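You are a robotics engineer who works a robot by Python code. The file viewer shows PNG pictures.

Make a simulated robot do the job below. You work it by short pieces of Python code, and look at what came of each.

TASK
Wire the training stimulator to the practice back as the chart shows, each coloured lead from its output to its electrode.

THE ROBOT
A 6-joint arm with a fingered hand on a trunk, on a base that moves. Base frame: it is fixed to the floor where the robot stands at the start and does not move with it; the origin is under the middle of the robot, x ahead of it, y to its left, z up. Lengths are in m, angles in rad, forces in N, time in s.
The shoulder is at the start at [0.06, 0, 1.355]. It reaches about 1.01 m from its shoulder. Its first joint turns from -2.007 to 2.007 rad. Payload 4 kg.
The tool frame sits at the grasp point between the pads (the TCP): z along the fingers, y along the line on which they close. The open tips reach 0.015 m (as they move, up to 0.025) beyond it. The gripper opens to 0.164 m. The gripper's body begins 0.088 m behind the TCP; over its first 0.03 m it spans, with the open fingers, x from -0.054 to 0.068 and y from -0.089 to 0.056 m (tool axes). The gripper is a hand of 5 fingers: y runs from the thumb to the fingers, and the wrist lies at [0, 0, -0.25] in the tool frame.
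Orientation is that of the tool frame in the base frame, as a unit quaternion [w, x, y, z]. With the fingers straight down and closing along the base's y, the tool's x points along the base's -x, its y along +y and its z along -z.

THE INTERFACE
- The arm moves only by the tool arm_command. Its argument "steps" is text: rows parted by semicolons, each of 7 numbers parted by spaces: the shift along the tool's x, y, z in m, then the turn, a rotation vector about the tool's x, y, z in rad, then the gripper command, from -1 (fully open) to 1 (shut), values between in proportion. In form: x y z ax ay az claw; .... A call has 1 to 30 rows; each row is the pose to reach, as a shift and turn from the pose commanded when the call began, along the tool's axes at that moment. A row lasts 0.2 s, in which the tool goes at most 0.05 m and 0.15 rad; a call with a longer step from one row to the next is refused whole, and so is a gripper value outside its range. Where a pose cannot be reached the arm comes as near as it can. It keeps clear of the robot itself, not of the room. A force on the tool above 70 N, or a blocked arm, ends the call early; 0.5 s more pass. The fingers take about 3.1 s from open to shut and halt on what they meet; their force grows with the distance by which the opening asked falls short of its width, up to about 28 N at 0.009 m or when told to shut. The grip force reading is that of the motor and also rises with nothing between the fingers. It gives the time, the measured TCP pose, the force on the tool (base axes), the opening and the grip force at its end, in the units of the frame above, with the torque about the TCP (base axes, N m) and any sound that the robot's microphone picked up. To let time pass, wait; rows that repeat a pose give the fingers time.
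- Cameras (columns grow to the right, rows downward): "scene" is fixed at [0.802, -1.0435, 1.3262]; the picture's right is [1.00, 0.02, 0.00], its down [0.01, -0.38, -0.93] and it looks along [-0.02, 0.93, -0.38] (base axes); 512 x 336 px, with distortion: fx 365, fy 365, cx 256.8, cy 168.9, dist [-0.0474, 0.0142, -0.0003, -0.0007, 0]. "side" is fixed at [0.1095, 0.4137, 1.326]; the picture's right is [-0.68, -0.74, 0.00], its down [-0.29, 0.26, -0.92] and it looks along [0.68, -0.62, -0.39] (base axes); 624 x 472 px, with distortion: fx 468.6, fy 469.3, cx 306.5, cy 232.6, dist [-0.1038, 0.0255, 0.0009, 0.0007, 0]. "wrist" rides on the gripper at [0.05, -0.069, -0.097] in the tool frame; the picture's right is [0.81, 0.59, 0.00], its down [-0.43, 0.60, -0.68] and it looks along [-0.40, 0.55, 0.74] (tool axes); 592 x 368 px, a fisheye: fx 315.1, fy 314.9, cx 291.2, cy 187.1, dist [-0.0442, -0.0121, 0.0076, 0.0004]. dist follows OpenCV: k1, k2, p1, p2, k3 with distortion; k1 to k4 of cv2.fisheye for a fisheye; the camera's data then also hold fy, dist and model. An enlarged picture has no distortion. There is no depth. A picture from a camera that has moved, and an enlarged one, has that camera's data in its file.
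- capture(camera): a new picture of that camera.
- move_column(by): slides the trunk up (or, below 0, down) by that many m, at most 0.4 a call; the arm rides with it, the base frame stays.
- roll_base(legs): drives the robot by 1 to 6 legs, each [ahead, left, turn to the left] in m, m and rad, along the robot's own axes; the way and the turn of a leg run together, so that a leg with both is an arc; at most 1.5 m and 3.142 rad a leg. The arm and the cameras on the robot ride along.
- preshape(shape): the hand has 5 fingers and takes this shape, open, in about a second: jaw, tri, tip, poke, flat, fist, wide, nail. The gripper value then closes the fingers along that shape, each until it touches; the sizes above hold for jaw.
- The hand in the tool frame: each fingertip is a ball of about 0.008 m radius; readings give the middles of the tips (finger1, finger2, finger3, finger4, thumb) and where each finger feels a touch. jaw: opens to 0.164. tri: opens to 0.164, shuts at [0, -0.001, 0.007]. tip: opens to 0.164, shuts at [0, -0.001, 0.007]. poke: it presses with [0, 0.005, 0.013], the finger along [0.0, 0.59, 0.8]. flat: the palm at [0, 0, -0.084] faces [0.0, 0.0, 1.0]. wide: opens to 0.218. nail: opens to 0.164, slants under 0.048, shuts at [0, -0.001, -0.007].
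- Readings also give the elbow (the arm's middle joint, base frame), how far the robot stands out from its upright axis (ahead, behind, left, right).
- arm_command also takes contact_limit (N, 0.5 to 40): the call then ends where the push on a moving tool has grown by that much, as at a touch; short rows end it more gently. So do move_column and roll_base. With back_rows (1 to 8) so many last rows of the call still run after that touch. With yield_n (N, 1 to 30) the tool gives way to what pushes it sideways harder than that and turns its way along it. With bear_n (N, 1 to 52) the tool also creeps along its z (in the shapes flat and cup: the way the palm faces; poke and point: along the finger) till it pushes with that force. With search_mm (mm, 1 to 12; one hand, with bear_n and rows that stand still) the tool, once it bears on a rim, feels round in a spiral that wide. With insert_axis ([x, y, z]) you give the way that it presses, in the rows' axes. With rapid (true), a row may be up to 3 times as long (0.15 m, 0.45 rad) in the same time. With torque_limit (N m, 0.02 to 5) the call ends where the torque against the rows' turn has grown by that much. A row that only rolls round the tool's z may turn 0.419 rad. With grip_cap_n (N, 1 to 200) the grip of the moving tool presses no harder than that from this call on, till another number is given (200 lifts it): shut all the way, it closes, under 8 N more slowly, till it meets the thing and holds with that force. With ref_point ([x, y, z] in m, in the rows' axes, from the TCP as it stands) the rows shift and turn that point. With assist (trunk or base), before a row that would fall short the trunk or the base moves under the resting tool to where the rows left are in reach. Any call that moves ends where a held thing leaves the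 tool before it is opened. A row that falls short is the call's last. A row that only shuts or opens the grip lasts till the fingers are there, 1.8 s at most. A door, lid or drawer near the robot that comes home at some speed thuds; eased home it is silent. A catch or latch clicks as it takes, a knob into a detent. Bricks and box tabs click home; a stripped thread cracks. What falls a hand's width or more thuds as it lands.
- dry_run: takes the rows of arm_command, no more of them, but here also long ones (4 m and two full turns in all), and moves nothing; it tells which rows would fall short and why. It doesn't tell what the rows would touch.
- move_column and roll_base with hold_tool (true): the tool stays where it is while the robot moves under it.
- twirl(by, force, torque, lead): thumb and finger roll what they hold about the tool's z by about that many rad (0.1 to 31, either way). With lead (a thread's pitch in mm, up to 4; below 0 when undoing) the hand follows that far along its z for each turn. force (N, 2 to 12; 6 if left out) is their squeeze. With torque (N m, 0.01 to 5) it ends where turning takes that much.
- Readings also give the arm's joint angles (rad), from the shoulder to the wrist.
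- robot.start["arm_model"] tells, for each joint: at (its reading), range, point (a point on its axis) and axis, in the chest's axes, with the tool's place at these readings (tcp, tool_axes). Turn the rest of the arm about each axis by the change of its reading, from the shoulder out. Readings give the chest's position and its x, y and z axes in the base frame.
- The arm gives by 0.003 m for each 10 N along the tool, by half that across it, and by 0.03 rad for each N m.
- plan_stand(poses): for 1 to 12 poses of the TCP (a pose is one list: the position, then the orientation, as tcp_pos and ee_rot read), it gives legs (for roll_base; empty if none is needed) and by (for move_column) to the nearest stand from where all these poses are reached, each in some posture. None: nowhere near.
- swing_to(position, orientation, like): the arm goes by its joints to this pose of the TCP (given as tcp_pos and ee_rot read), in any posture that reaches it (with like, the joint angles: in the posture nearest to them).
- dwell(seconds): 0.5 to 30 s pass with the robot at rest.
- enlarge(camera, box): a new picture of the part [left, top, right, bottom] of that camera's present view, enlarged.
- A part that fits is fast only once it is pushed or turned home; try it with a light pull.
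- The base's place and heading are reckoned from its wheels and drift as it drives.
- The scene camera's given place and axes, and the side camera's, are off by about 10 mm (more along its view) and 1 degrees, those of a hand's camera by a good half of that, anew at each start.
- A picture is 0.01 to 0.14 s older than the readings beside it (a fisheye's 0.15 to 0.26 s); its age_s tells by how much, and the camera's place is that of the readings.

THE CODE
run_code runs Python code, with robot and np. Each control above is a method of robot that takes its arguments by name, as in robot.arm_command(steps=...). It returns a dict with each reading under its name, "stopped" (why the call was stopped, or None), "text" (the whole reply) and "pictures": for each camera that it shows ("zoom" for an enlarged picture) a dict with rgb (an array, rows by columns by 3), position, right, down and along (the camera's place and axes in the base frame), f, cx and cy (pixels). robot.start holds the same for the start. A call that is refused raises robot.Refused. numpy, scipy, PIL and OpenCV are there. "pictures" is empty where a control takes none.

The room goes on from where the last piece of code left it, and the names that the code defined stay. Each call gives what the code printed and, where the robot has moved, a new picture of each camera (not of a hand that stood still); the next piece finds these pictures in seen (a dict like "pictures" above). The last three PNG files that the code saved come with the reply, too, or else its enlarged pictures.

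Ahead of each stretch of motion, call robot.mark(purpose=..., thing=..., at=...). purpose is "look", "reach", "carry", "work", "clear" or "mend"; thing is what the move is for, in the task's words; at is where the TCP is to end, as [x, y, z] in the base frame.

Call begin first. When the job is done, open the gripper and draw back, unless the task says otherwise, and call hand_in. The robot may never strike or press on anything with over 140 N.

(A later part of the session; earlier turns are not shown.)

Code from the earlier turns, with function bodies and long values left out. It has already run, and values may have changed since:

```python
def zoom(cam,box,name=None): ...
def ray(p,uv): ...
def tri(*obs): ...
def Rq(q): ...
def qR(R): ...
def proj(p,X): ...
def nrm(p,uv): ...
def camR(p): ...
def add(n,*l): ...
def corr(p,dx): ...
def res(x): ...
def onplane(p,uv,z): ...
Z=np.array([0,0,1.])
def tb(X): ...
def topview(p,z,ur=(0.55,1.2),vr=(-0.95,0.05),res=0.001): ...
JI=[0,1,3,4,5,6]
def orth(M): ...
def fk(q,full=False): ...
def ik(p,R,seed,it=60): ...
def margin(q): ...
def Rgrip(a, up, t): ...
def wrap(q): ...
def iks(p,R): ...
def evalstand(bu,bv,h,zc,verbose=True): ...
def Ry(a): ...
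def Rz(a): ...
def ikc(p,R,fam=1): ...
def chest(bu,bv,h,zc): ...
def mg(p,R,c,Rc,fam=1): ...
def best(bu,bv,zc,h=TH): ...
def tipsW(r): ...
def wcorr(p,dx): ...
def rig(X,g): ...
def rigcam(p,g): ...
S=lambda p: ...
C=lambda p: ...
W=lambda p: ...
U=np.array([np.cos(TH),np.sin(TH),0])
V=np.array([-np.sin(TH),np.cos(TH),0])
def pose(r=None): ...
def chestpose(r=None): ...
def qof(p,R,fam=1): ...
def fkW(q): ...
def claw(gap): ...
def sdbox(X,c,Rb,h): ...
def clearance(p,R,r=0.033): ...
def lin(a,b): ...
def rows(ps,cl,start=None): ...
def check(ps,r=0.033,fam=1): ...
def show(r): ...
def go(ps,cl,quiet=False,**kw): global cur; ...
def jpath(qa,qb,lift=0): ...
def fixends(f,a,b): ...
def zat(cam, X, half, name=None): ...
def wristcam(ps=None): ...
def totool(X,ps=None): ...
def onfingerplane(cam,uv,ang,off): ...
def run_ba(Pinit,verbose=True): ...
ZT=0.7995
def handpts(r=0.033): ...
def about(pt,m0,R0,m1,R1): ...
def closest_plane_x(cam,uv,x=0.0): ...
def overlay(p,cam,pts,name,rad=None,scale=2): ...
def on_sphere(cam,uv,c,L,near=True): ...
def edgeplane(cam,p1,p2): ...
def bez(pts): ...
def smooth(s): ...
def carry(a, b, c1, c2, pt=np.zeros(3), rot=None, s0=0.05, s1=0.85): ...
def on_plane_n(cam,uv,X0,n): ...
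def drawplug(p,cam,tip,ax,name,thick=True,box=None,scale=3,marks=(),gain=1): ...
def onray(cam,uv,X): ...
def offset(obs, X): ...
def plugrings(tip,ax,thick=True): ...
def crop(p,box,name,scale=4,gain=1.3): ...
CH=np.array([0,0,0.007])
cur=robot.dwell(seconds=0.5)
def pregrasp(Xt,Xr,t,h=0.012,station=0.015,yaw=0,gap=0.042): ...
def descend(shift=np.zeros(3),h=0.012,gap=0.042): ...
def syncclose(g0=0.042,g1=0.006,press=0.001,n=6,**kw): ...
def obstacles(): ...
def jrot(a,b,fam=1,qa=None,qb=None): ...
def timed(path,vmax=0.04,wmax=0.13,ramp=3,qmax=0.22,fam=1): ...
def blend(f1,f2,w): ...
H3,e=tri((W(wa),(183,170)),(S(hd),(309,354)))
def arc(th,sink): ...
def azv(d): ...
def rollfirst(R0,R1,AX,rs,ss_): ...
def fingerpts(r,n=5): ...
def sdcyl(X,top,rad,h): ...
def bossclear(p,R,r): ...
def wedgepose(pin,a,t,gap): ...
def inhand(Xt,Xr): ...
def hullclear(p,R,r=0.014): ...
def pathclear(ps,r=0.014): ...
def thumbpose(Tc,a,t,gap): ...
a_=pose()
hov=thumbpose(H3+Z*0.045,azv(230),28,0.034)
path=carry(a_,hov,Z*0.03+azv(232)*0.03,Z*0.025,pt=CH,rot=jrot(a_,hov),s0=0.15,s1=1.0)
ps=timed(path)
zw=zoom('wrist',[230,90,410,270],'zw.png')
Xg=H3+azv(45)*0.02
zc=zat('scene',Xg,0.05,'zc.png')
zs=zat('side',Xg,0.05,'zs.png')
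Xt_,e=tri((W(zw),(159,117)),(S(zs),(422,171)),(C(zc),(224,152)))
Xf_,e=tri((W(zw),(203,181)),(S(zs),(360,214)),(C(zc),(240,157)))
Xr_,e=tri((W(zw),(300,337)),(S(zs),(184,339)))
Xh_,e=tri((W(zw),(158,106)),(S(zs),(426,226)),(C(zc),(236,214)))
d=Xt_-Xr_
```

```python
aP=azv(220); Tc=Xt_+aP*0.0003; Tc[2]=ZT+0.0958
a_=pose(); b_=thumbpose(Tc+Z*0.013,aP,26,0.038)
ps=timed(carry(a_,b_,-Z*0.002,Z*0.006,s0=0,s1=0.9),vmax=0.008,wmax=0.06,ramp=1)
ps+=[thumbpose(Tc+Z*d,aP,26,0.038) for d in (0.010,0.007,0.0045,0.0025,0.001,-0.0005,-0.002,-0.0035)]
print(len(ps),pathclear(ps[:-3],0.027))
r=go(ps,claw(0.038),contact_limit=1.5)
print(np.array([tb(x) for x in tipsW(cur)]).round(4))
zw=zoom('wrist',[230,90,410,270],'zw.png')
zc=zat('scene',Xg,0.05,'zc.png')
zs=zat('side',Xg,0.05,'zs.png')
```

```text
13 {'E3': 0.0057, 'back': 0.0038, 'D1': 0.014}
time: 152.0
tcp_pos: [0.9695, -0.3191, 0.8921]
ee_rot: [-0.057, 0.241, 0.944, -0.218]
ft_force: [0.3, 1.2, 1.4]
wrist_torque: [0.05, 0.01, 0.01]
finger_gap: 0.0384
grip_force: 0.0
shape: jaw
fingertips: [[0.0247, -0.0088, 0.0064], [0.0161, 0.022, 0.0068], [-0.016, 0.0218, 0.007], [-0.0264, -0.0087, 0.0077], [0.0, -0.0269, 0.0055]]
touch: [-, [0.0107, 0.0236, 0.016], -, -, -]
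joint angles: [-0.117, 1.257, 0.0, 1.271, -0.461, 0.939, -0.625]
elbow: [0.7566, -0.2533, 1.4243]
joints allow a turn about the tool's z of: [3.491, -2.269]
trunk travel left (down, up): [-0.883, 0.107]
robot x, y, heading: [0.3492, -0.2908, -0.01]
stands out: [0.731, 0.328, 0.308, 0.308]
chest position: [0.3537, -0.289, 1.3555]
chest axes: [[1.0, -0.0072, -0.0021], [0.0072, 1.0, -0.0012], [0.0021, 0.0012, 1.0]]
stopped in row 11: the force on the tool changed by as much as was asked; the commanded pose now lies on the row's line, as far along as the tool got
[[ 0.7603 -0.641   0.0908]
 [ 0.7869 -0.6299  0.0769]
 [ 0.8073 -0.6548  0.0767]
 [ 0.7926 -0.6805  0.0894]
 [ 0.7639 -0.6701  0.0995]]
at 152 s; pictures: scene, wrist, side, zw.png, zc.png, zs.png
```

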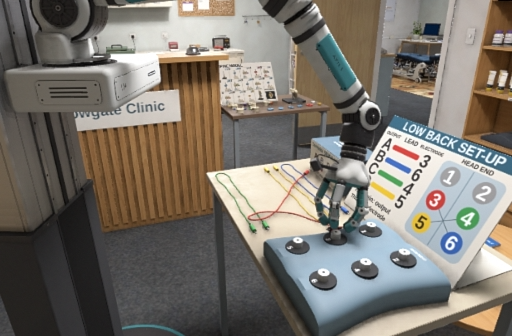

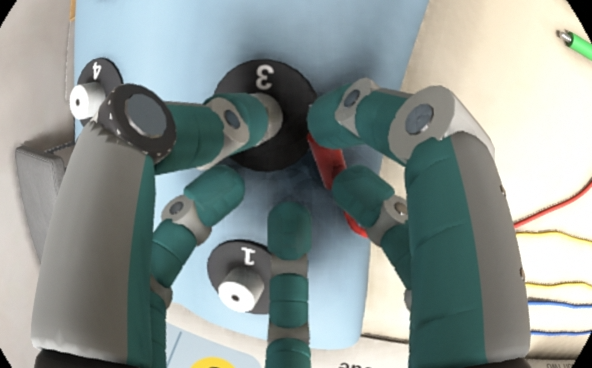

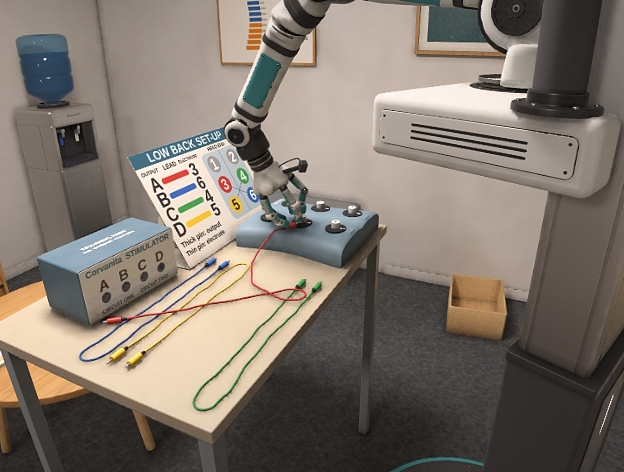

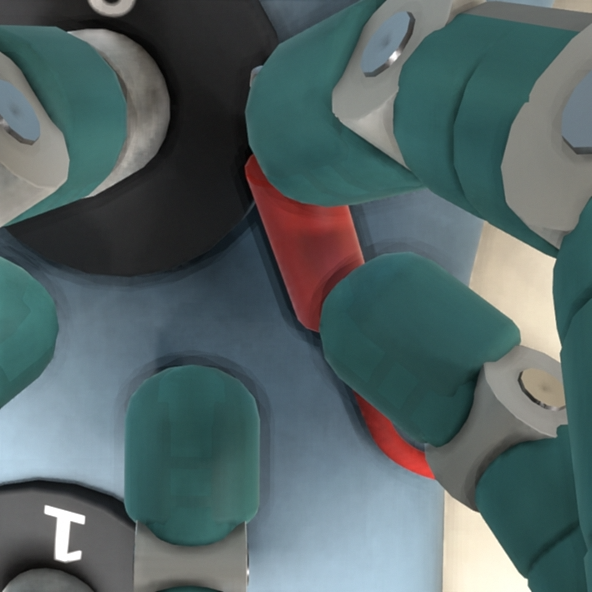

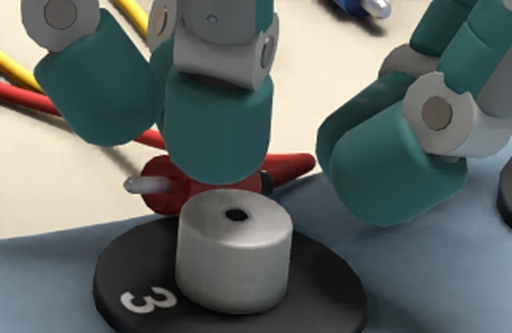

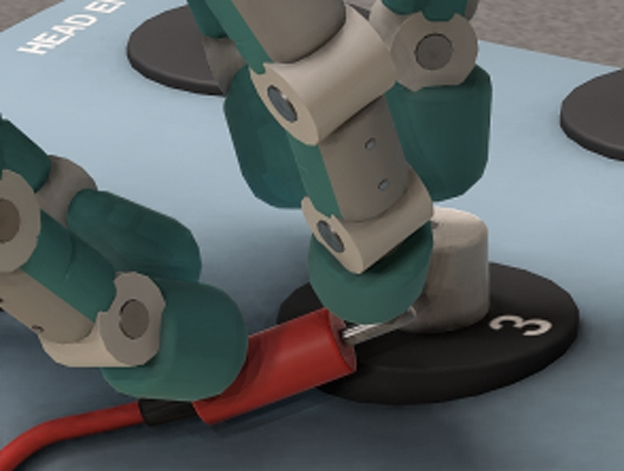

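```python
Xt_,e=tri((S(zs),(413,316)),(C(zc),(129,185)),(W(zw),(255,70))); print('tip',tb(Xt_),np.round(e,4))
Xf_,e=tri((S(zs),(343,338)),(C(zc),(161,184))); print('front',tb(Xf_),np.round(e,4))
Xr_,e=tri((S(zs),(141,412)),(C(zc),(270,183))); print('relief end',tb(Xr_),np.round(e,4))
d=Xt_-Xr_; print(np.linalg.norm(d),'az',np.degrees(np.arctan2(d@V,d@U))%360,'elev',np.degrees(np.arcsin(d[2]/np.linalg.norm(d))))
zs2=zat('side',Xr_,0.12,'zs.png'); zc2=zat('scene',Xr_,0.12,'zc.png')
```

```text
tip [ 0.7546 -0.6504  0.0773] [0.0007 0.0004 0.0006]
front [ 0.7651 -0.6455  0.0728] [0. 0.]
relief end [ 0.7992 -0.6335  0.0581] [0.0004 0.0004]
0.051444791831245354 az 200.73507248052059 elev 21.884634330983612
at 152 s; pictures: zs.png, zc.png
```

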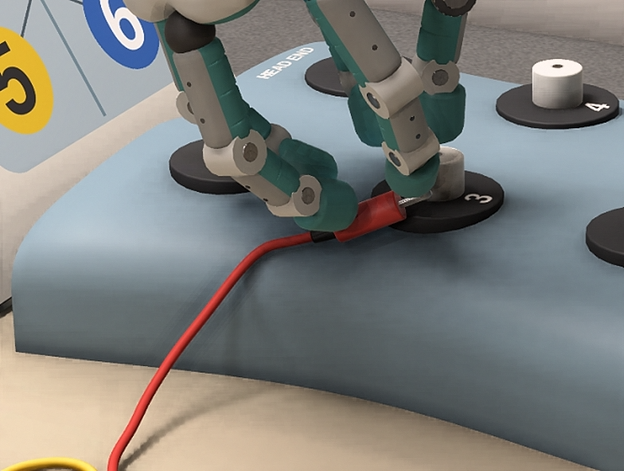

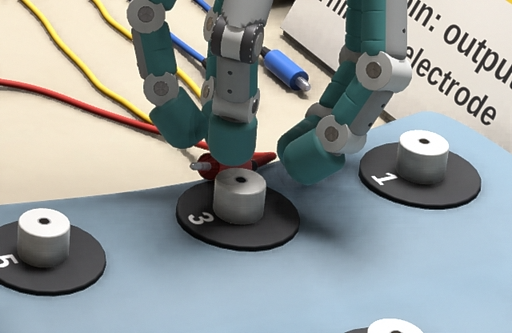

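```python
a_=pose(); aP=azv(202)
pin=Xr_+aP*0.016; pin[2]=ZT+0.0905
b_=wedgepose(pin,aP,30,0.040); print(qof(*b_)[JI].round(2))
ps=[(a_[0]+Z*d,a_[1]) for d in (0.001,0.003)]
ps+=timed(carry(ps[-1],b_,Z*0.012,Z*0.004,s0=0.1,s1=1.0),vmax=0.008,wmax=0.08,ramp=1)
print(len(ps),pathclear(ps,0.028))
r=go(ps,claw(0.038))
print(np.array([tb(x) for x in tipsW(cur)]).round(4))
zw=zoom('wrist',[230,90,410,270],'zw.png')
Xg=(Xr_+Xt_)/2
zc=zat('scene',Xg,0.05,'zc.png')
zs=zat('side',Xg,0.05,'zs.png')
```

```text
[-0.1   1.29  1.17 -0.35  1.12 -0.44]
8 {'E3': 0.0089, 'back': 0.0062}
time: 153.9
tcp_pos: [0.9529, -0.3196, 0.9081]
ee_rot: [-0.102, 0.379, 0.888, -0.24]
ft_force: [0.1, -0.4, 0.3]
wrist_torque: [0.02, -0.03, 0.0]
finger_gap: 0.0384
grip_force: 0.0
shape: jaw
fingertips: [[0.0247, -0.0088, 0.0064], [0.0161, 0.022, 0.0068], [-0.016, 0.0218, 0.007], [-0.0264, -0.0087, 0.0077], [0.0, -0.0269, 0.0055]]
joint angles: [-0.098, 1.281, 0.0, 1.183, -0.354, 1.124, -0.447]
elbow: [0.7572, -0.2604, 1.418]
joints allow a turn about the tool's z of: [3.316, -2.443]
trunk travel left (down, up): [-0.883, 0.107]
robot x, y, heading: [0.3492, -0.2908, -0.01]
stands out: [0.754, 0.328, 0.308, 0.308]
chest position: [0.3541, -0.2893, 1.3555]
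chest axes: [[1.0, -0.0073, -0.0024], [0.0073, 1.0, -0.001], [0.0024, 0.001, 1.0]]
[[ 0.7494 -0.6287  0.1075]
 [ 0.7771 -0.6267  0.0916]
 [ 0.789  -0.6565  0.0916]
 [ 0.7682 -0.6762  0.1063]
 [ 0.7447 -0.6573  0.1174]]
at 154 s; pictures: scene, wrist, side, zw.png, zc.png, zs.png
```

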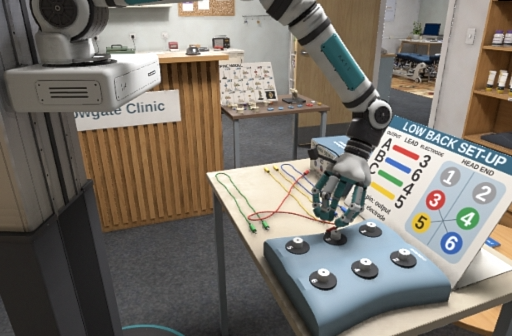

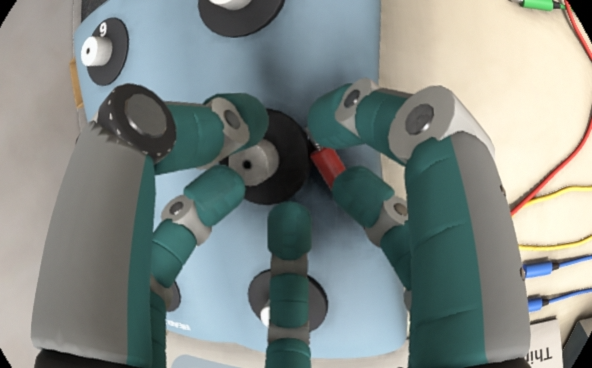

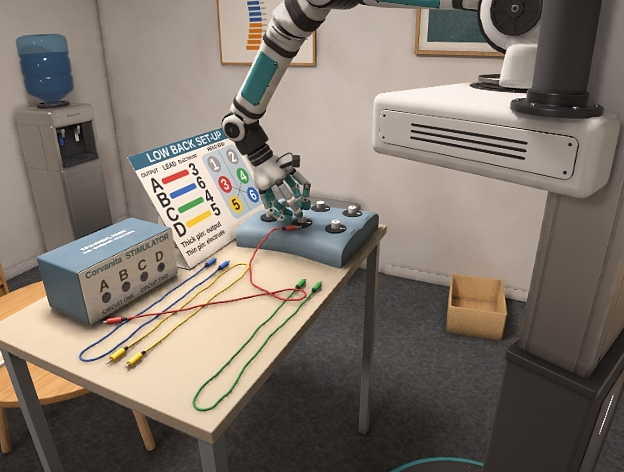

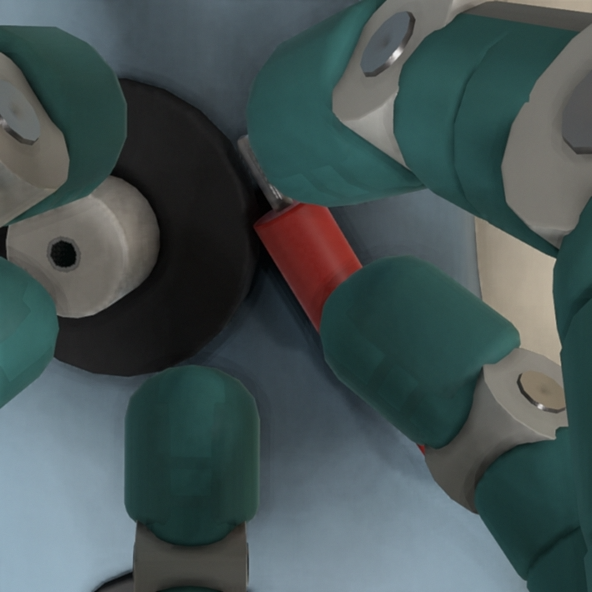

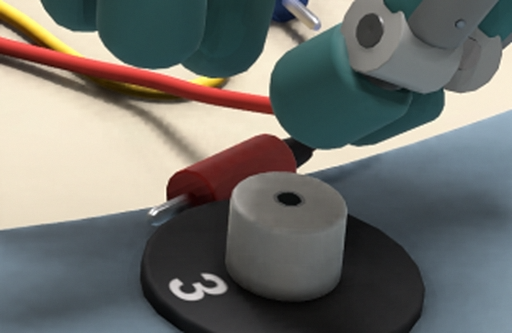

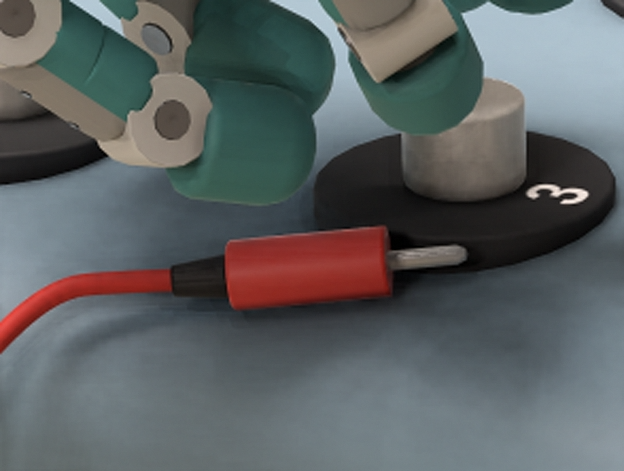

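```python
Xt_,e=tri((S(zs),(467,255)),(C(zc),(151,213)),(W(zw),(243,138))); print('tip',tb(Xt_),np.round(e,4))
Xf_,e=tri((S(zs),(389,261)),(W(zw),(283,212))); print('front',tb(Xf_),np.round(e,4))
Xr_,e=tri((S(zs),(171,281)),(C(zc),(312,148))); print('relief end',tb(Xr_),np.round(e,4))
d=Xt_-Xr_; print(np.linalg.norm(d),'az',np.degrees(np.arctan2(d@V,d@U))%360,'elev',np.degrees(np.arcsin(d[2]/np.linalg.norm(d))))
print('hole',tb(onplane(W(zw),(64,253),H3[2])))
```

```text
tip [ 0.7503 -0.6488  0.0663] [0.0012 0.001  0.0009]
front [ 0.7637 -0.6457  0.0629] [0. 0.]
relief end [ 0.7985 -0.6294  0.06  ] [0.0007 0.0007]
0.052403918700272015 az 201.8362624251247 elev 6.935853915570987
hole [ 0.7631 -0.6765  0.0839]
at 154 s; pictures: none, as the robot has not moved
```

```python
ax=(Xt_-Xr_)/np.linalg.norm(Xt_-Xr_); ax[2]=0.08; ax/=np.linalg.norm(ax)
def wedge2(m,ax,roll,t,gap,o):
    up=Z*np.cos(np.radians(roll))+azv(112)*np.sin(np.radians(roll)); up-=ax*(up@ax); up/=np.linalg.norm(up)
    R=Rgrip(ax,up,np.radians(t)); r_=0.008+gap/2
    return m+up*o-R@np.array([0,0.809*r_,0.0065]),R
for roll in (15,22,30):
  for t in (28,34):
    for st in (0.012,0.015):
        b_=wedge2(Xr_+ax*st+Z*0.0005,ax,roll,t,0.037,0.003); H=fingerpts(0.0265); X=b_[0]+H[:,:3]@b_[1].T
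        q=qof(*b_); print(roll,t,st,{k:v for k,v in hullclear(*b_,0.0265).items() if k!='back'},q[JI].round(2),[tb(X[i*15]).round(3) for i in (1,2)])
```

```text
15 28 0.012 {'E3': -0.0013, 'D3': 0.0083} [-0.2   1.34  1.22 -0.59  1.05 -0.09] [array([ 0.782, -0.619,  0.061]), array([ 0.793, -0.647,  0.069])]
15 28 0.015 {'E3': -0.003, 'D3': 0.0057} [-0.2   1.33  1.23 -0.59  1.05 -0.09] [array([ 0.779, -0.62 ,  0.061]), array([ 0.791, -0.648,  0.069])]
15 34 0.012 {'E3': 0.0016, 'D3': 0.0084} [-0.22  1.42  1.07 -0.57  1.21 -0.11] [array([ 0.782, -0.619,  0.061]), array([ 0.794, -0.647,  0.069])]
15 34 0.015 {'E3': -0.0, 'D3': 0.0057} [-0.21  1.41  1.09 -0.58  1.21 -0.11] [array([ 0.779, -0.62 ,  0.061]), array([ 0.791, -0.648,  0.069])]
22 28 0.012 {'E3': 0.0016, 'D3': 0.0092} [-0.24  1.33  1.27 -0.7   1.03  0.08] [array([ 0.782, -0.619,  0.059]), array([ 0.793, -0.646,  0.07 ])]
22 28 0.015 {'E3': 0.0002, 'D3': 0.0067} [-0.24  1.33  1.28 -0.71  1.02  0.09] [array([ 0.779, -0.62 ,  0.059]), array([ 0.79 , -0.647,  0.071])]
22 34 0.012 {'E3': 0.0046, 'D3': 0.0093} [-0.25  1.41  1.13 -0.67  1.18  0.04] [array([ 0.782, -0.619,  0.059]), array([ 0.793, -0.646,  0.07 ])]
22 34 0.015 {'E3': 0.0032, 'D3': 0.0067} [-0.25  1.41  1.14 -0.67  1.18  0.04] [array([ 0.779, -0.62 ,  0.059]), array([ 0.79 , -0.647,  0.071])]
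30 28 0.012 {'E3': 0.0052, 'D3': 0.0105} [-0.28  1.34  1.31 -0.84  1.03  0.28] [array([ 0.782, -0.62 ,  0.057]), array([ 0.793, -0.644,  0.072])]
30 28 0.015 {'E3': 0.0039, 'D3': 0.0081} [-0.28  1.34  1.32 -0.84  1.02  0.28] [array([ 0.779, -0.621,  0.057]), array([ 0.79 , -0.645,  0.072])]
30 34 0.012 {'E3': 0.0082, 'D3': 0.0105} [-0.29  1.42  1.17 -0.78  1.18  0.22] [array([ 0.782, -0.62 ,  0.057]), array([ 0.793, -0.644,  0.072])]
30 34 0.015 {'E3': 0.0069, 'D3': 0.0081} [-0.29  1.41  1.18 -0.78  1.17  0.22] [array([ 0.779, -0.621,  0.057]), array([ 0.79 , -0.645,  0.072])]
at 154 s; pictures: none, as the robot has not moved
```

```python
m=Xr_+ax*0.014+Z*0.0005-V*0.0005
a_=pose(); WP=lambda o,g=0.039:wedge2(m,ax,24,32,g,o)
b_=WP(0.014); up=(WP(1)[0]-WP(0)[0])
ps=timed(carry(a_,b_,-Z*0.002+V*0.003,up*0.006,s0=0,s1=0.9),vmax=0.008,wmax=0.09,ramp=1)
ps+=[WP(o) for o in (0.011,0.008,0.006,0.0045,0.003,0.0015,0.0,-0.0015)]
print(len(ps),pathclear(ps[:-2],0.0275))
r=go(ps,claw(0.038),contact_limit=1.5)
T=tipsW(cur); print(np.array([tb(x) for x in T]).round(4),'o',((T[1]+T[2])/2-m)@up)
zw=zoom('wrist',[230,90,410,270],'zw.png')
zc=zat('scene',Xg,0.05,'zc.png')
zs=zat('side',Xg,0.05,'zs.png')
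```

```text
15 {'back': -0.0164, 'E3': 0.0018, 'D3': 0.0067}
time: 157.4
tcp_pos: [0.9491, -0.3051, 0.8806]
ee_rot: [0.063, 0.415, 0.834, -0.357]
ft_force: [-0.3, 1.3, 0.6]
wrist_torque: [0.02, 0.01, -0.01]
finger_gap: 0.0387
grip_force: 0.1
shape: jaw
fingertips: [[0.0247, -0.0088, 0.0064], [0.0161, 0.0213, 0.0064], [-0.016, 0.0218, 0.007], [-0.0264, -0.0087, 0.0077], [0.0, -0.0269, 0.0055]]
touch: [-, [0.0105, 0.0235, 0.0147], -, -, -]
joint angles: [-0.257, 1.368, 0.0, 1.211, -0.705, 1.114, 0.103]
elbow: [0.7518, -0.2024, 1.387]
joints allow a turn about the tool's z of: [2.793, -2.967]
trunk travel left (down, up): [-0.883, 0.107]
robot x, y, heading: [0.3492, -0.2908, -0.01]
stands out: [0.705, 0.328, 0.308, 0.308]
chest position: [0.3538, -0.2886, 1.3555]
chest axes: [[1.0, -0.0073, -0.0021], [0.0073, 1.0, -0.0015], [0.0021, 0.0015, 1.0]]
stopped in row 15: the force on the tool changed by as much as was asked; the commanded pose now lies on the row's line, as far along as the tool got
[[ 0.7516 -0.6161  0.0712]
 [ 0.7798 -0.6203  0.0583]
 [ 0.7916 -0.6475  0.0705]
 [ 0.7697 -0.6597  0.0908]
 [ 0.7458 -0.6382  0.0917]] o 0.003040536181527956
at 157 s; pictures: scene, wrist, side, zw.png, zc.png, zs.png
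```

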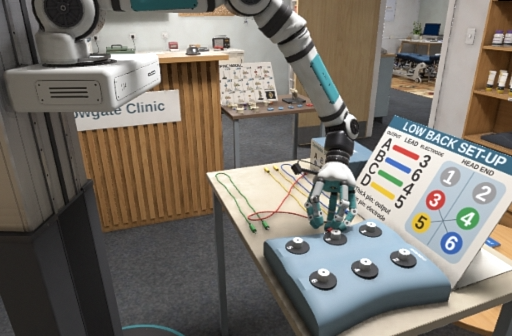

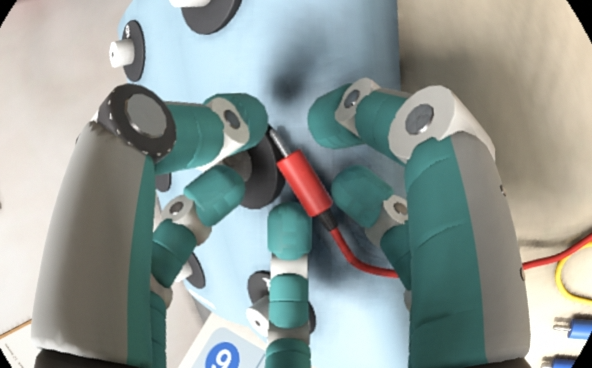

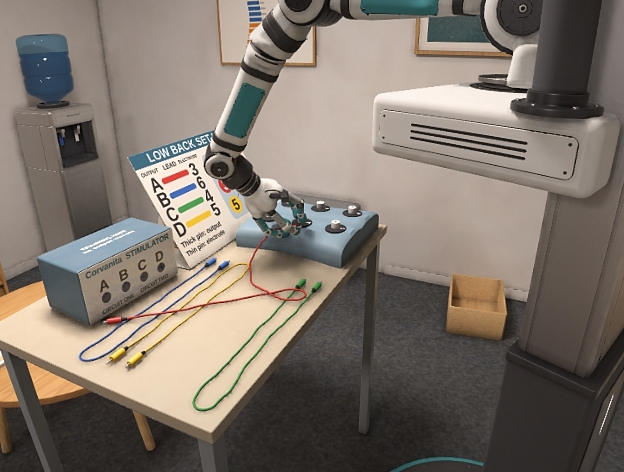

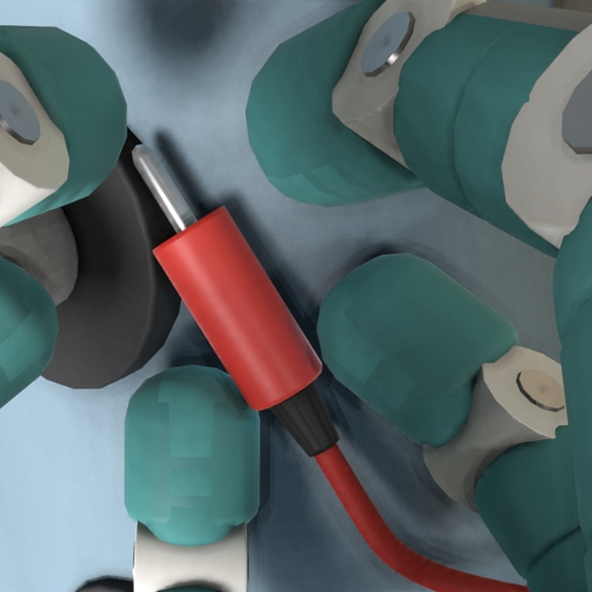

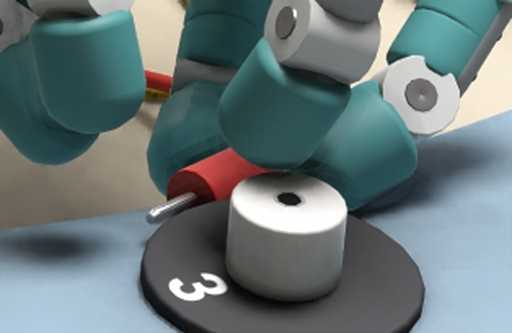

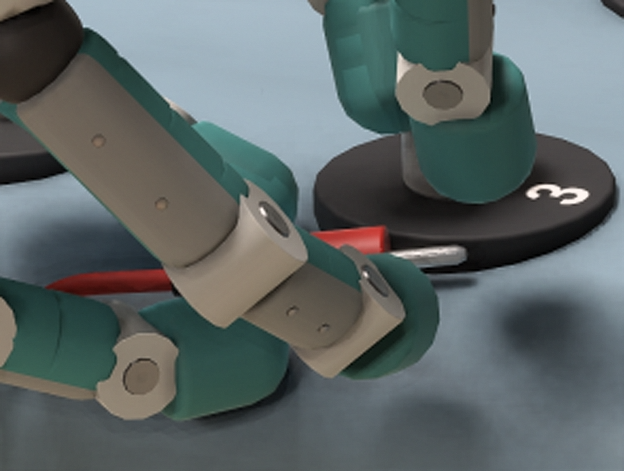

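```python
Xr2=tri((W(zw),(326,449)),(S(zat('side',Xg,0.05)),(171,281)))[0]; Xt2=tri((W(zw),(139,148)),(C(zc),(151,213)),(S(zs),(467,255)))[0]
inhand(Xt2,Xr2)
def deepclose(fwd=0.0,g0=0.038,press=0.0015,lim=9,up=Z,ax=None):
    p_,R_=pose(); ps=[];cl=[]
    if fwd: p_=p_+ax*fwd; ps.append((p_+up*0.0005,R_)); cl.append(claw(g0))
    y0=0.809*(0.008+g0/2)
    for g,y,z in ((0.034,0.0202,0),(0.030,0.0186,0),(0.026,0.017,0.0005),(0.022,0.015,0.0015),(0.018,0.013,0.002),(0.014,0.0115,0.002),(0.009,0.010,0.0015),(0.004,0.009,0.001)):
        if g<g0: ps.append((p_+R_[:,1]*(y0-y)+R_[:,2]*z-up*press*min(1,(g0-g)/0.02),R_)); cl.append(claw(g))
    return go(ps+[ps[-1]],cl+[cl[-1]],grip_cap_n=8,contact_limit=lim)
r=deepclose(0.002,up=up,ax=ax)
zw=zoom('wrist',[230,90,410,270],'zw.png')
zc=zat('scene',Xg,0.05,'zc.png')
zs=zat('side',Xg,0.05,'zs.png')
```

```text
len 0.0509 TIP [ 0.0011 -0.0096  0.0273] AX [-0.051 -0.848  0.527] t 31.9
f1 from tip 12.9  lateral 22.9  above 17.3  dist 28.7
f2 from tip 38.0  lateral 13.0  above 1.4  dist 13.1
f3 from tip 36.5  lateral -19.0  above 0.7  dist 19.0
f4 from tip 9.7  lateral -28.0  above 16.2  dist 32.4
th from tip -3.2  lateral -1.0  above 27.6  dist 27.7
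time: 159.7
tcp_pos: [0.9547, -0.3013, 0.8719]
ee_rot: [0.065, 0.414, 0.833, -0.362]
ft_force: [-2.1, -0.1, 3.9]
wrist_torque: [-0.04, 0.02, -0.01]
finger_gap: 0.0272
grip_force: 7.9
shape: jaw
fingertips: [[0.0122, -0.0055, 0.0017], [0.0117, 0.008, 0.0019], [-0.0107, 0.0093, 0.0016], [-0.0119, -0.0056, 0.0016], [0.0, -0.0149, 0.0033]]
touch: [-, [0.0074, 0.0069, 0.0052], [-0.0076, 0.0082, 0.0043], -, -]
joint angles: [-0.26, 1.415, 0.0, 1.138, -0.7, 1.145, 0.089]
elbow: [0.7553, -0.2026, 1.3715]
joints allow a turn about the tool's z of: [2.793, -2.967]
trunk travel left (down, up): [-0.883, 0.107]
robot x, y, heading: [0.3492, -0.2908, -0.01]
stands out: [0.713, 0.328, 0.308, 0.308]
chest position: [0.3528, -0.2902, 1.3538]
chest axes: [[1.0, -0.0073, -0.0017], [0.0073, 1.0, -0.0014], [0.0017, 0.0014, 1.0]]
at 160 s; pictures: scene, wrist, side, zw.png, zc.png, zs.png
```

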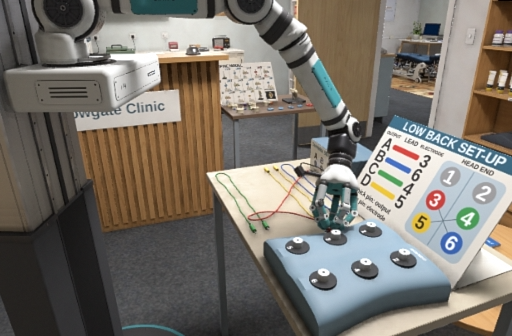

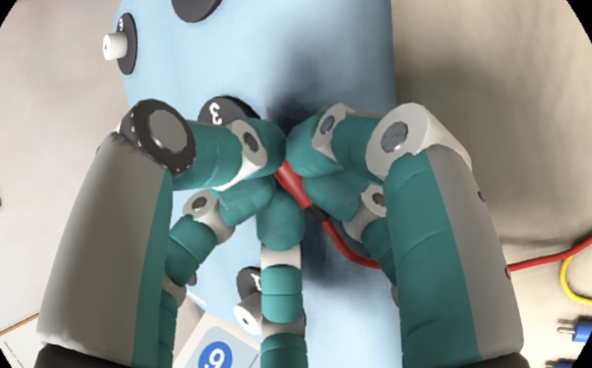

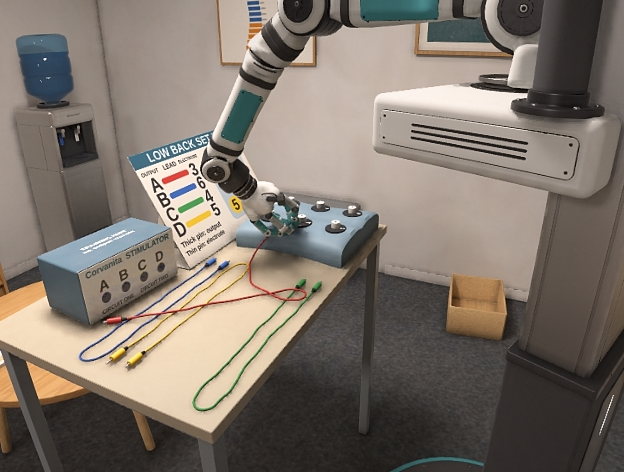

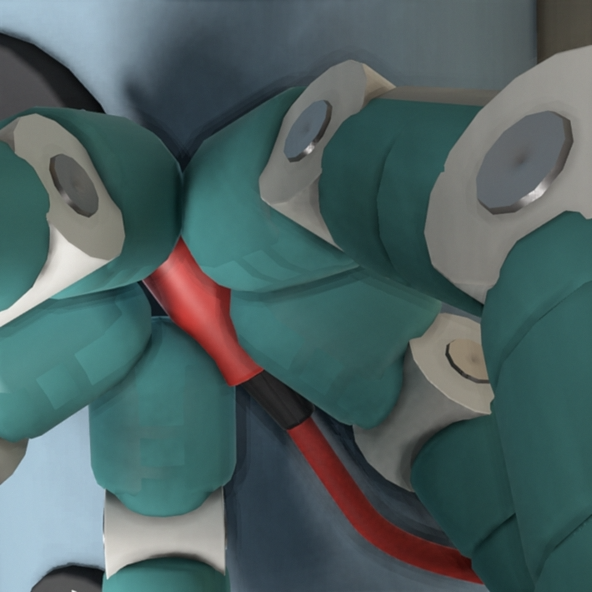

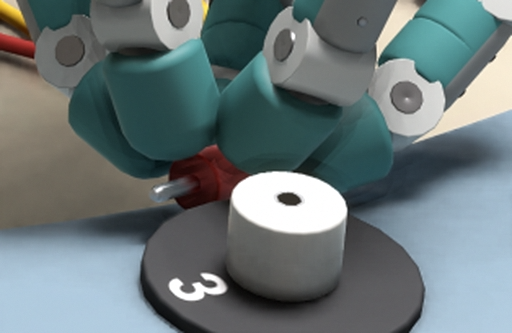

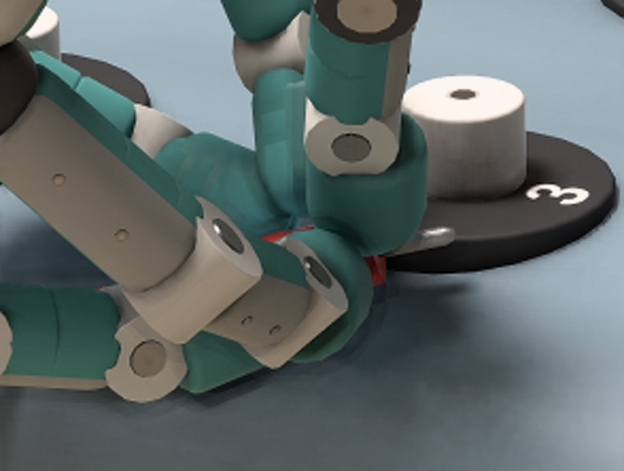

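```python
a_=pose(); PINC=np.array([0,0.0105,0.009]); aP=azv(255)
R1=Rgrip(aP,Z,np.radians(28)); m1=0.8155*U-0.7275*V+(ZT+0.071)*Z
b_=(m1+Z*0.012-R1@PINC,R1)
ps=[(a_[0]+up*d,a_[1]) for d in (0.003,0.009)]
ps+=timed(carry(ps[-1],b_,up*0.035+Z*0.025,Z*0.04,pt=PINC,s0=0.05,s1=0.85),vmax=0.015,wmax=0.11,ramp=2)
print(len(ps),pathclear(ps[3:],0.014)); 
robot.mark(purpose='mend',thing='red lead, thin plug',at=list(map(float,b_[0])))
r=go(ps,1.0)
Xm=m1+aP*0.01+Z*0.01
zw=zoom('wrist',[230,90,410,270],'zw.png')
zc=zat('scene',Xm,0.045,'zc.png')
zs=zat('side',Xm,0.05,'zs.png')
```

```text
16 {'back': 0.0067, 'E1': 0.012}
time: 160.7
tcp_pos: [0.9551, -0.3004, 0.8747]
ee_rot: [0.066, 0.415, 0.832, -0.361]
ft_force: [0.2, -0.2, 0.0]
wrist_torque: [-0.01, 0.04, -0.02]
finger_gap: 0.0271
grip_force: 7.8
shape: jaw
fingertips: [[0.0118, -0.0049, 0.002], [0.0101, 0.009, 0.0032], [-0.011, 0.0101, 0.0036], [-0.0112, -0.004, 0.0025], [0.0, -0.0149, 0.0033]]
touch: [-, [0.0064, 0.0091, 0.0061], [-0.0066, 0.01, 0.0063], -, -]
joint angles: [-0.262, 1.401, 0.0, 1.157, -0.702, 1.138, 0.096]
elbow: [0.7534, -0.2028, 1.3787]
joints allow a turn about the tool's z of: [2.793, -2.967]
trunk travel left (down, up): [-0.883, 0.107]
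robot x, y, heading: [0.3492, -0.2908, -0.01]
stands out: [0.712, 0.328, 0.308, 0.308]
chest position: [0.3537, -0.289, 1.3547]
chest axes: [[1.0, -0.0073, -0.0023], [0.0073, 1.0, -0.0014], [0.0023, 0.0014, 1.0]]
stopped in row 3: the held thing left the tool; the commanded pose is now the measured one
at 161 s; pictures: scene, wrist, side, zw.png, zc.png, zs.png
```

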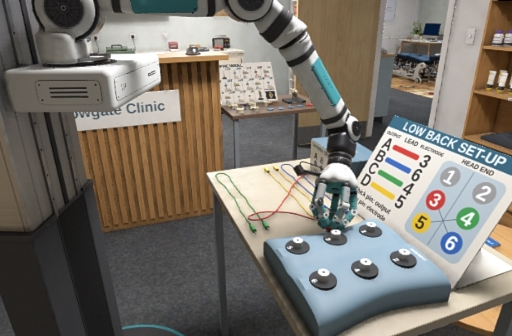

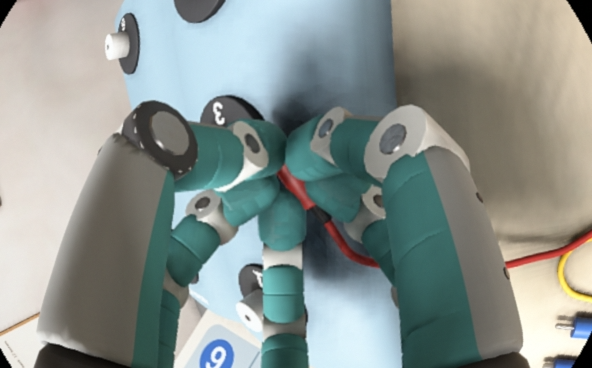

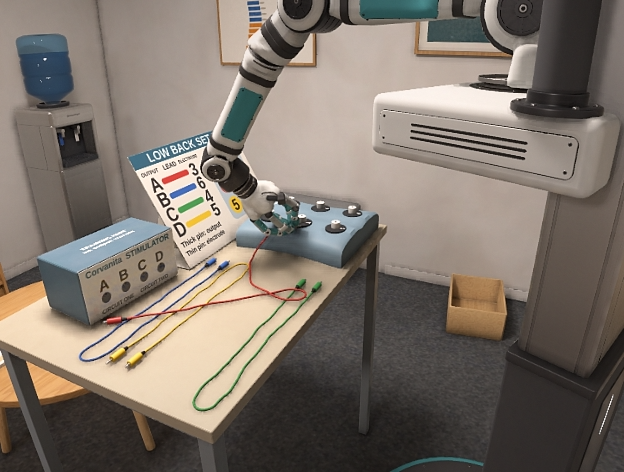

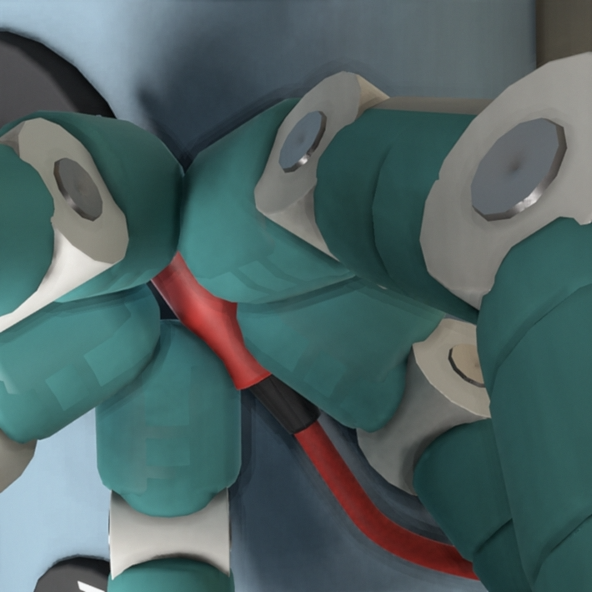

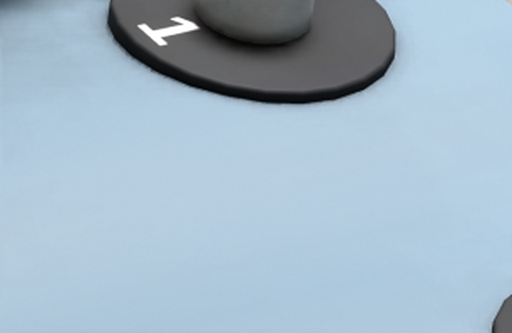

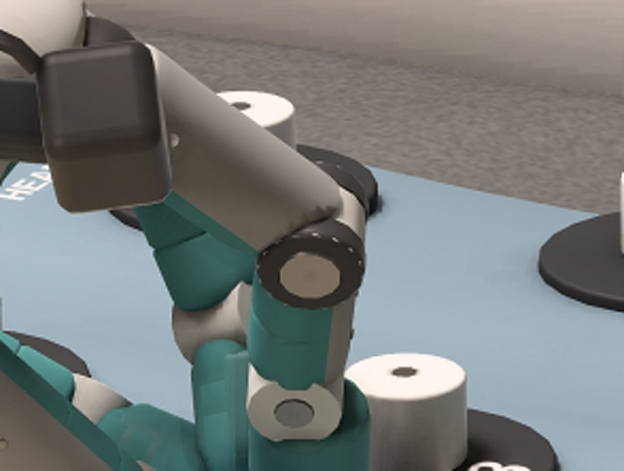

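```python
a_=pose()
ps=[(a_[0]+up*d,a_[1]) for d in (0.003,0.008)]
ps+=timed(carry(ps[-1],b_,up*0.035+Z*0.025,Z*0.04,pt=PINC,s0=0.05,s1=0.85),vmax=0.015,wmax=0.11,ramp=2)
r=go(ps,1.0)
zw=zoom('wrist',[230,90,410,270],'zw.png')
zc=zat('scene',Xm,0.045,'zc.png')
zs=zat('side',Xm,0.05,'zs.png')
```

```text
time: 166.9
tcp_pos: [1.0255, -0.3809, 0.897]
ee_rot: [0.012, -0.057, 0.969, -0.241]
ft_force: [-0.7, -0.6, -0.1]
wrist_torque: [-0.02, 0.02, 0.0]
finger_gap: 0.0271
grip_force: 7.7
shape: jaw
fingertips: [[0.0118, -0.0049, 0.002], [0.0101, 0.009, 0.0032], [-0.011, 0.0101, 0.0036], [-0.0112, -0.004, 0.0025], [0.0, -0.0149, 0.0033]]
touch: [-, [0.0067, 0.008, 0.0057], [-0.0069, 0.0099, 0.0061], -, -]
joint angles: [-0.051, 1.23, 0.0, 1.33, -0.794, 0.712, -0.995]
elbow: [0.757, -0.276, 1.4336]
joints allow a turn about the tool's z of: [4.014, -1.92]
trunk travel left (down, up): [-0.883, 0.107]
robot x, y, heading: [0.3492, -0.2908, -0.01]
stands out: [0.736, 0.328, 0.308, 0.308]
chest position: [0.3537, -0.2891, 1.3552]
chest axes: [[1.0, -0.0073, -0.0024], [0.0073, 1.0, -0.0009], [0.0024, 0.0009, 1.0]]
at 168 s; pictures: scene, wrist, side, zw.png, zc.png, zs.png
```

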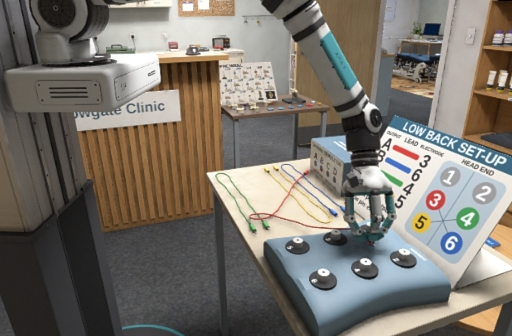

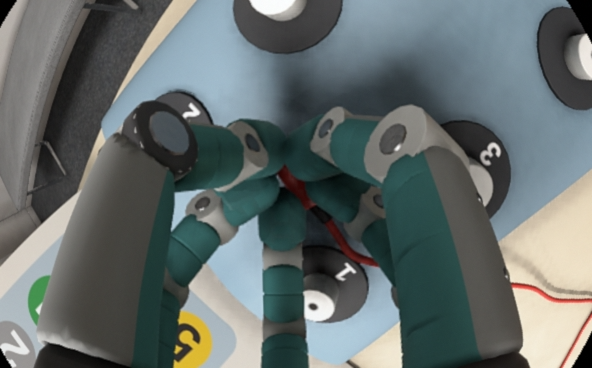

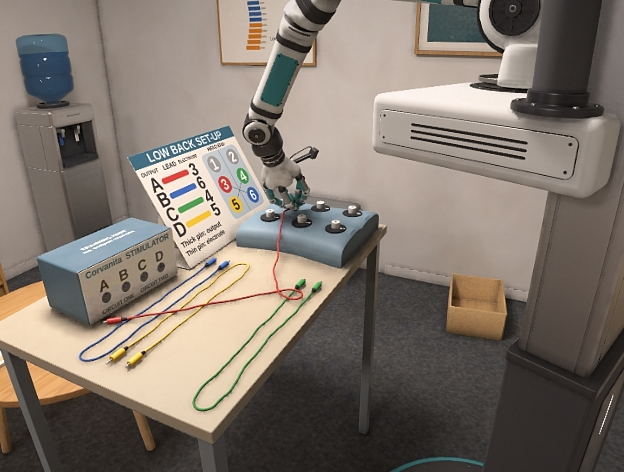

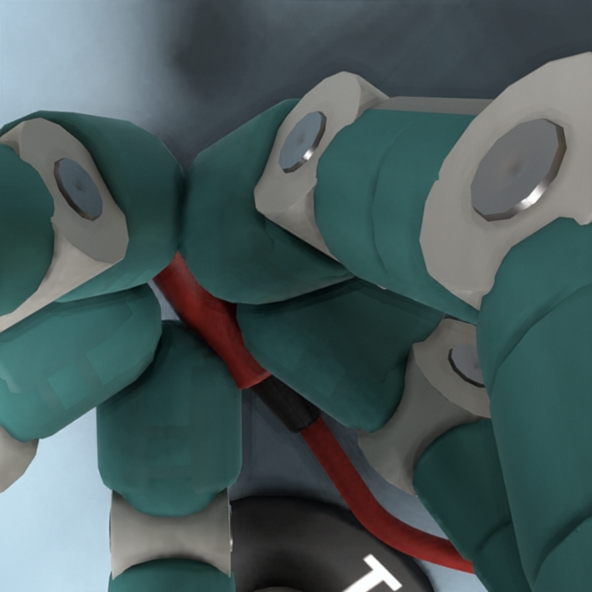

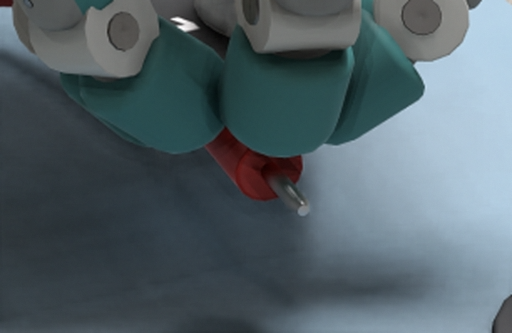

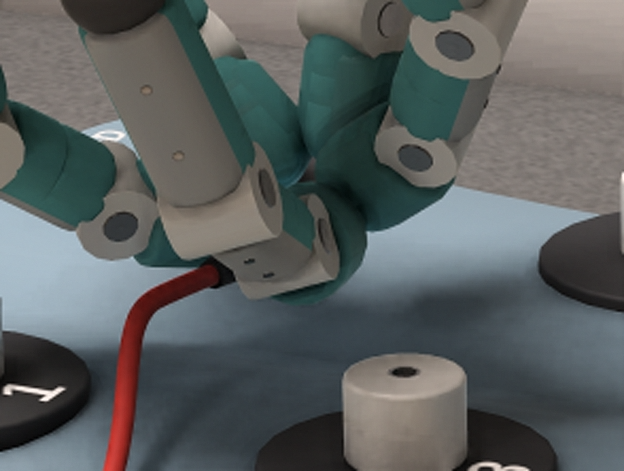

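```python
Xr_,e=tri((W(zw),(309,421)),(S(zs),(215,276))); print('relief end',tb(Xr_),np.round(e,4))
Xt_=on_sphere(C(zc),(303,211),Xr_,0.0507); print('tip',tb(Xt_))
TIP,AXT=inhand(Xt_,Xr_)
p_,R_=pose()
r=go([(p_-Z*d,R_) for d in (0.004,0.008,0.011,0.013,0.015,0.017,0.019,0.021)],1.0,contact_limit=1.2)
T=tipsW(cur); print(np.array([tb(x) for x in T]).round(4)); p_,R_=pose(); print('tip',tb(p_+R_@TIP),'rear',tb(p_+R_@(TIP-0.0507*AXT)))
zw=zoom('wrist',[230,90,410,270],'zw.png')
zc=zat('scene',Xm-Z*0.01,0.045,'zc.png')
zs=zat('side',Xm-Z*0.01,0.05,'zs.png')
```

```text
relief end [ 0.8182 -0.7077  0.0826] [0.0003 0.0003]
tip [ 0.8073 -0.757   0.0868]
len 0.0507 TIP [-0.0005 -0.0185  0.0219] AX [-0.042 -0.919  0.393] t 23.1
f1 from tip 20.8  lateral 11.4  above 13.0  dist 17.3
f2 from tip 33.1  lateral 9.2  above 6.4  dist 11.2
f3 from tip 33.0  lateral -11.9  above 5.6  dist 13.2
f4 from tip 20.5  lateral -11.6  above 12.2  dist 16.8
th from tip 10.7  lateral 0.0  above 15.7  dist 15.7
time: 171.7
tcp_pos: [1.0266, -0.3828, 0.8795]
ee_rot: [0.013, -0.057, 0.969, -0.241]
ft_force: [0.6, -0.8, 0.9]
wrist_torque: [0.0, -0.02, 0.01]
finger_gap: 0.0271
grip_force: 8.4
shape: jaw
fingertips: [[0.0118, -0.0049, 0.002], [0.0091, 0.0096, 0.0027], [-0.011, 0.0101, 0.0036], [-0.0112, -0.004, 0.0025], [0.0, -0.0149, 0.0033]]
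touch: [-, [0.0063, 0.0092, 0.0062], [-0.0068, 0.0101, 0.0062], -, -]
joint angles: [-0.049, 1.276, 0.0, 1.295, -0.803, 0.703, -0.984]
elbow: [0.7587, -0.2809, 1.4201]
joints allow a turn about the tool's z of: [4.014, -1.92]
trunk travel left (down, up): [-0.883, 0.107]
robot x, y, heading: [0.3492, -0.2908, -0.01]
stands out: [0.736, 0.328, 0.308, 0.308]
chest position: [0.3535, -0.2891, 1.3552]
chest axes: [[1.0, -0.0073, -0.0022], [0.0073, 1.0, -0.0009], [0.0022, 0.0009, 1.0]]
stopped in row 8: the force on the tool changed by as much as was asked; the commanded pose now lies on the row's line, as far along as the tool got
[[ 0.8013 -0.7354  0.0806]
 [ 0.8071 -0.724   0.0731]
 [ 0.8265 -0.7291  0.0721]
 [ 0.8237 -0.7407  0.0796]
 [ 0.8103 -0.7475  0.0841]]
tip [ 0.8077 -0.7592  0.0693] rear [ 0.8186 -0.7098  0.0651]
at 173 s; pictures: scene, wrist, side, zw.png, zc.png, zs.png
```

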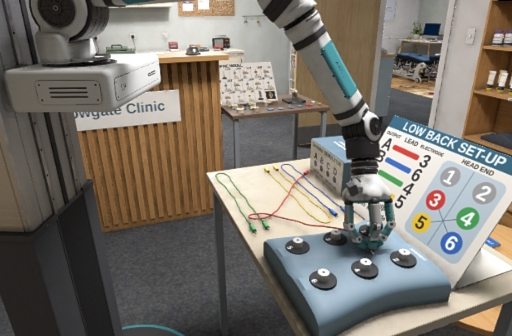

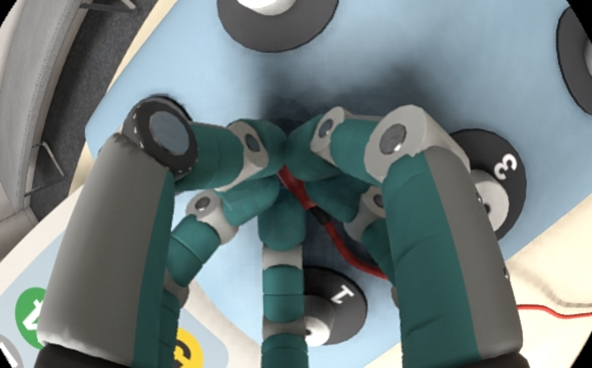

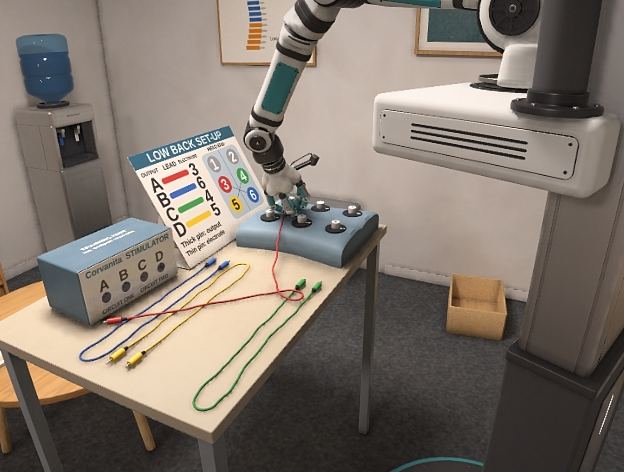

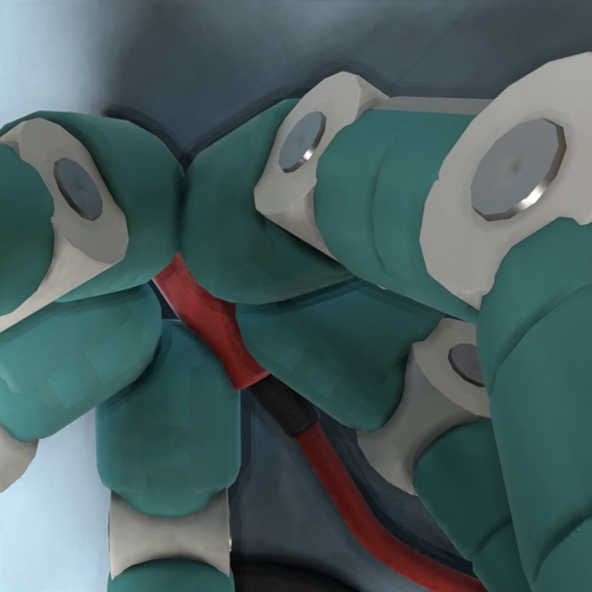

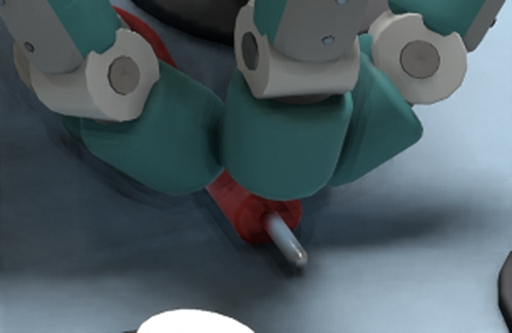

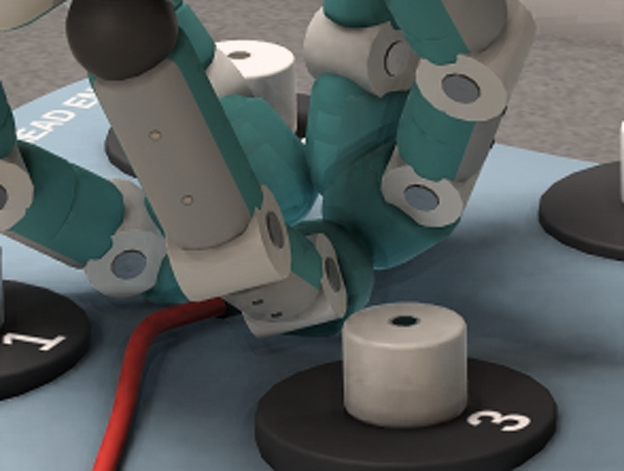

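```python
Xe=0.62*U-0.733*V+(ZT+0.05)*Z
za=zat('scene',Xe,0.13,'a.png')
zb=zat('side',Xe+U*0.05,0.14,'b.png')
Xe2=0.91*U-0.733*V+(ZT+0.05)*Z
zd=zat('scene',Xe2,0.11,'c.png')
```

```text
at 175 s; pictures: a.png, b.png, c.png
```

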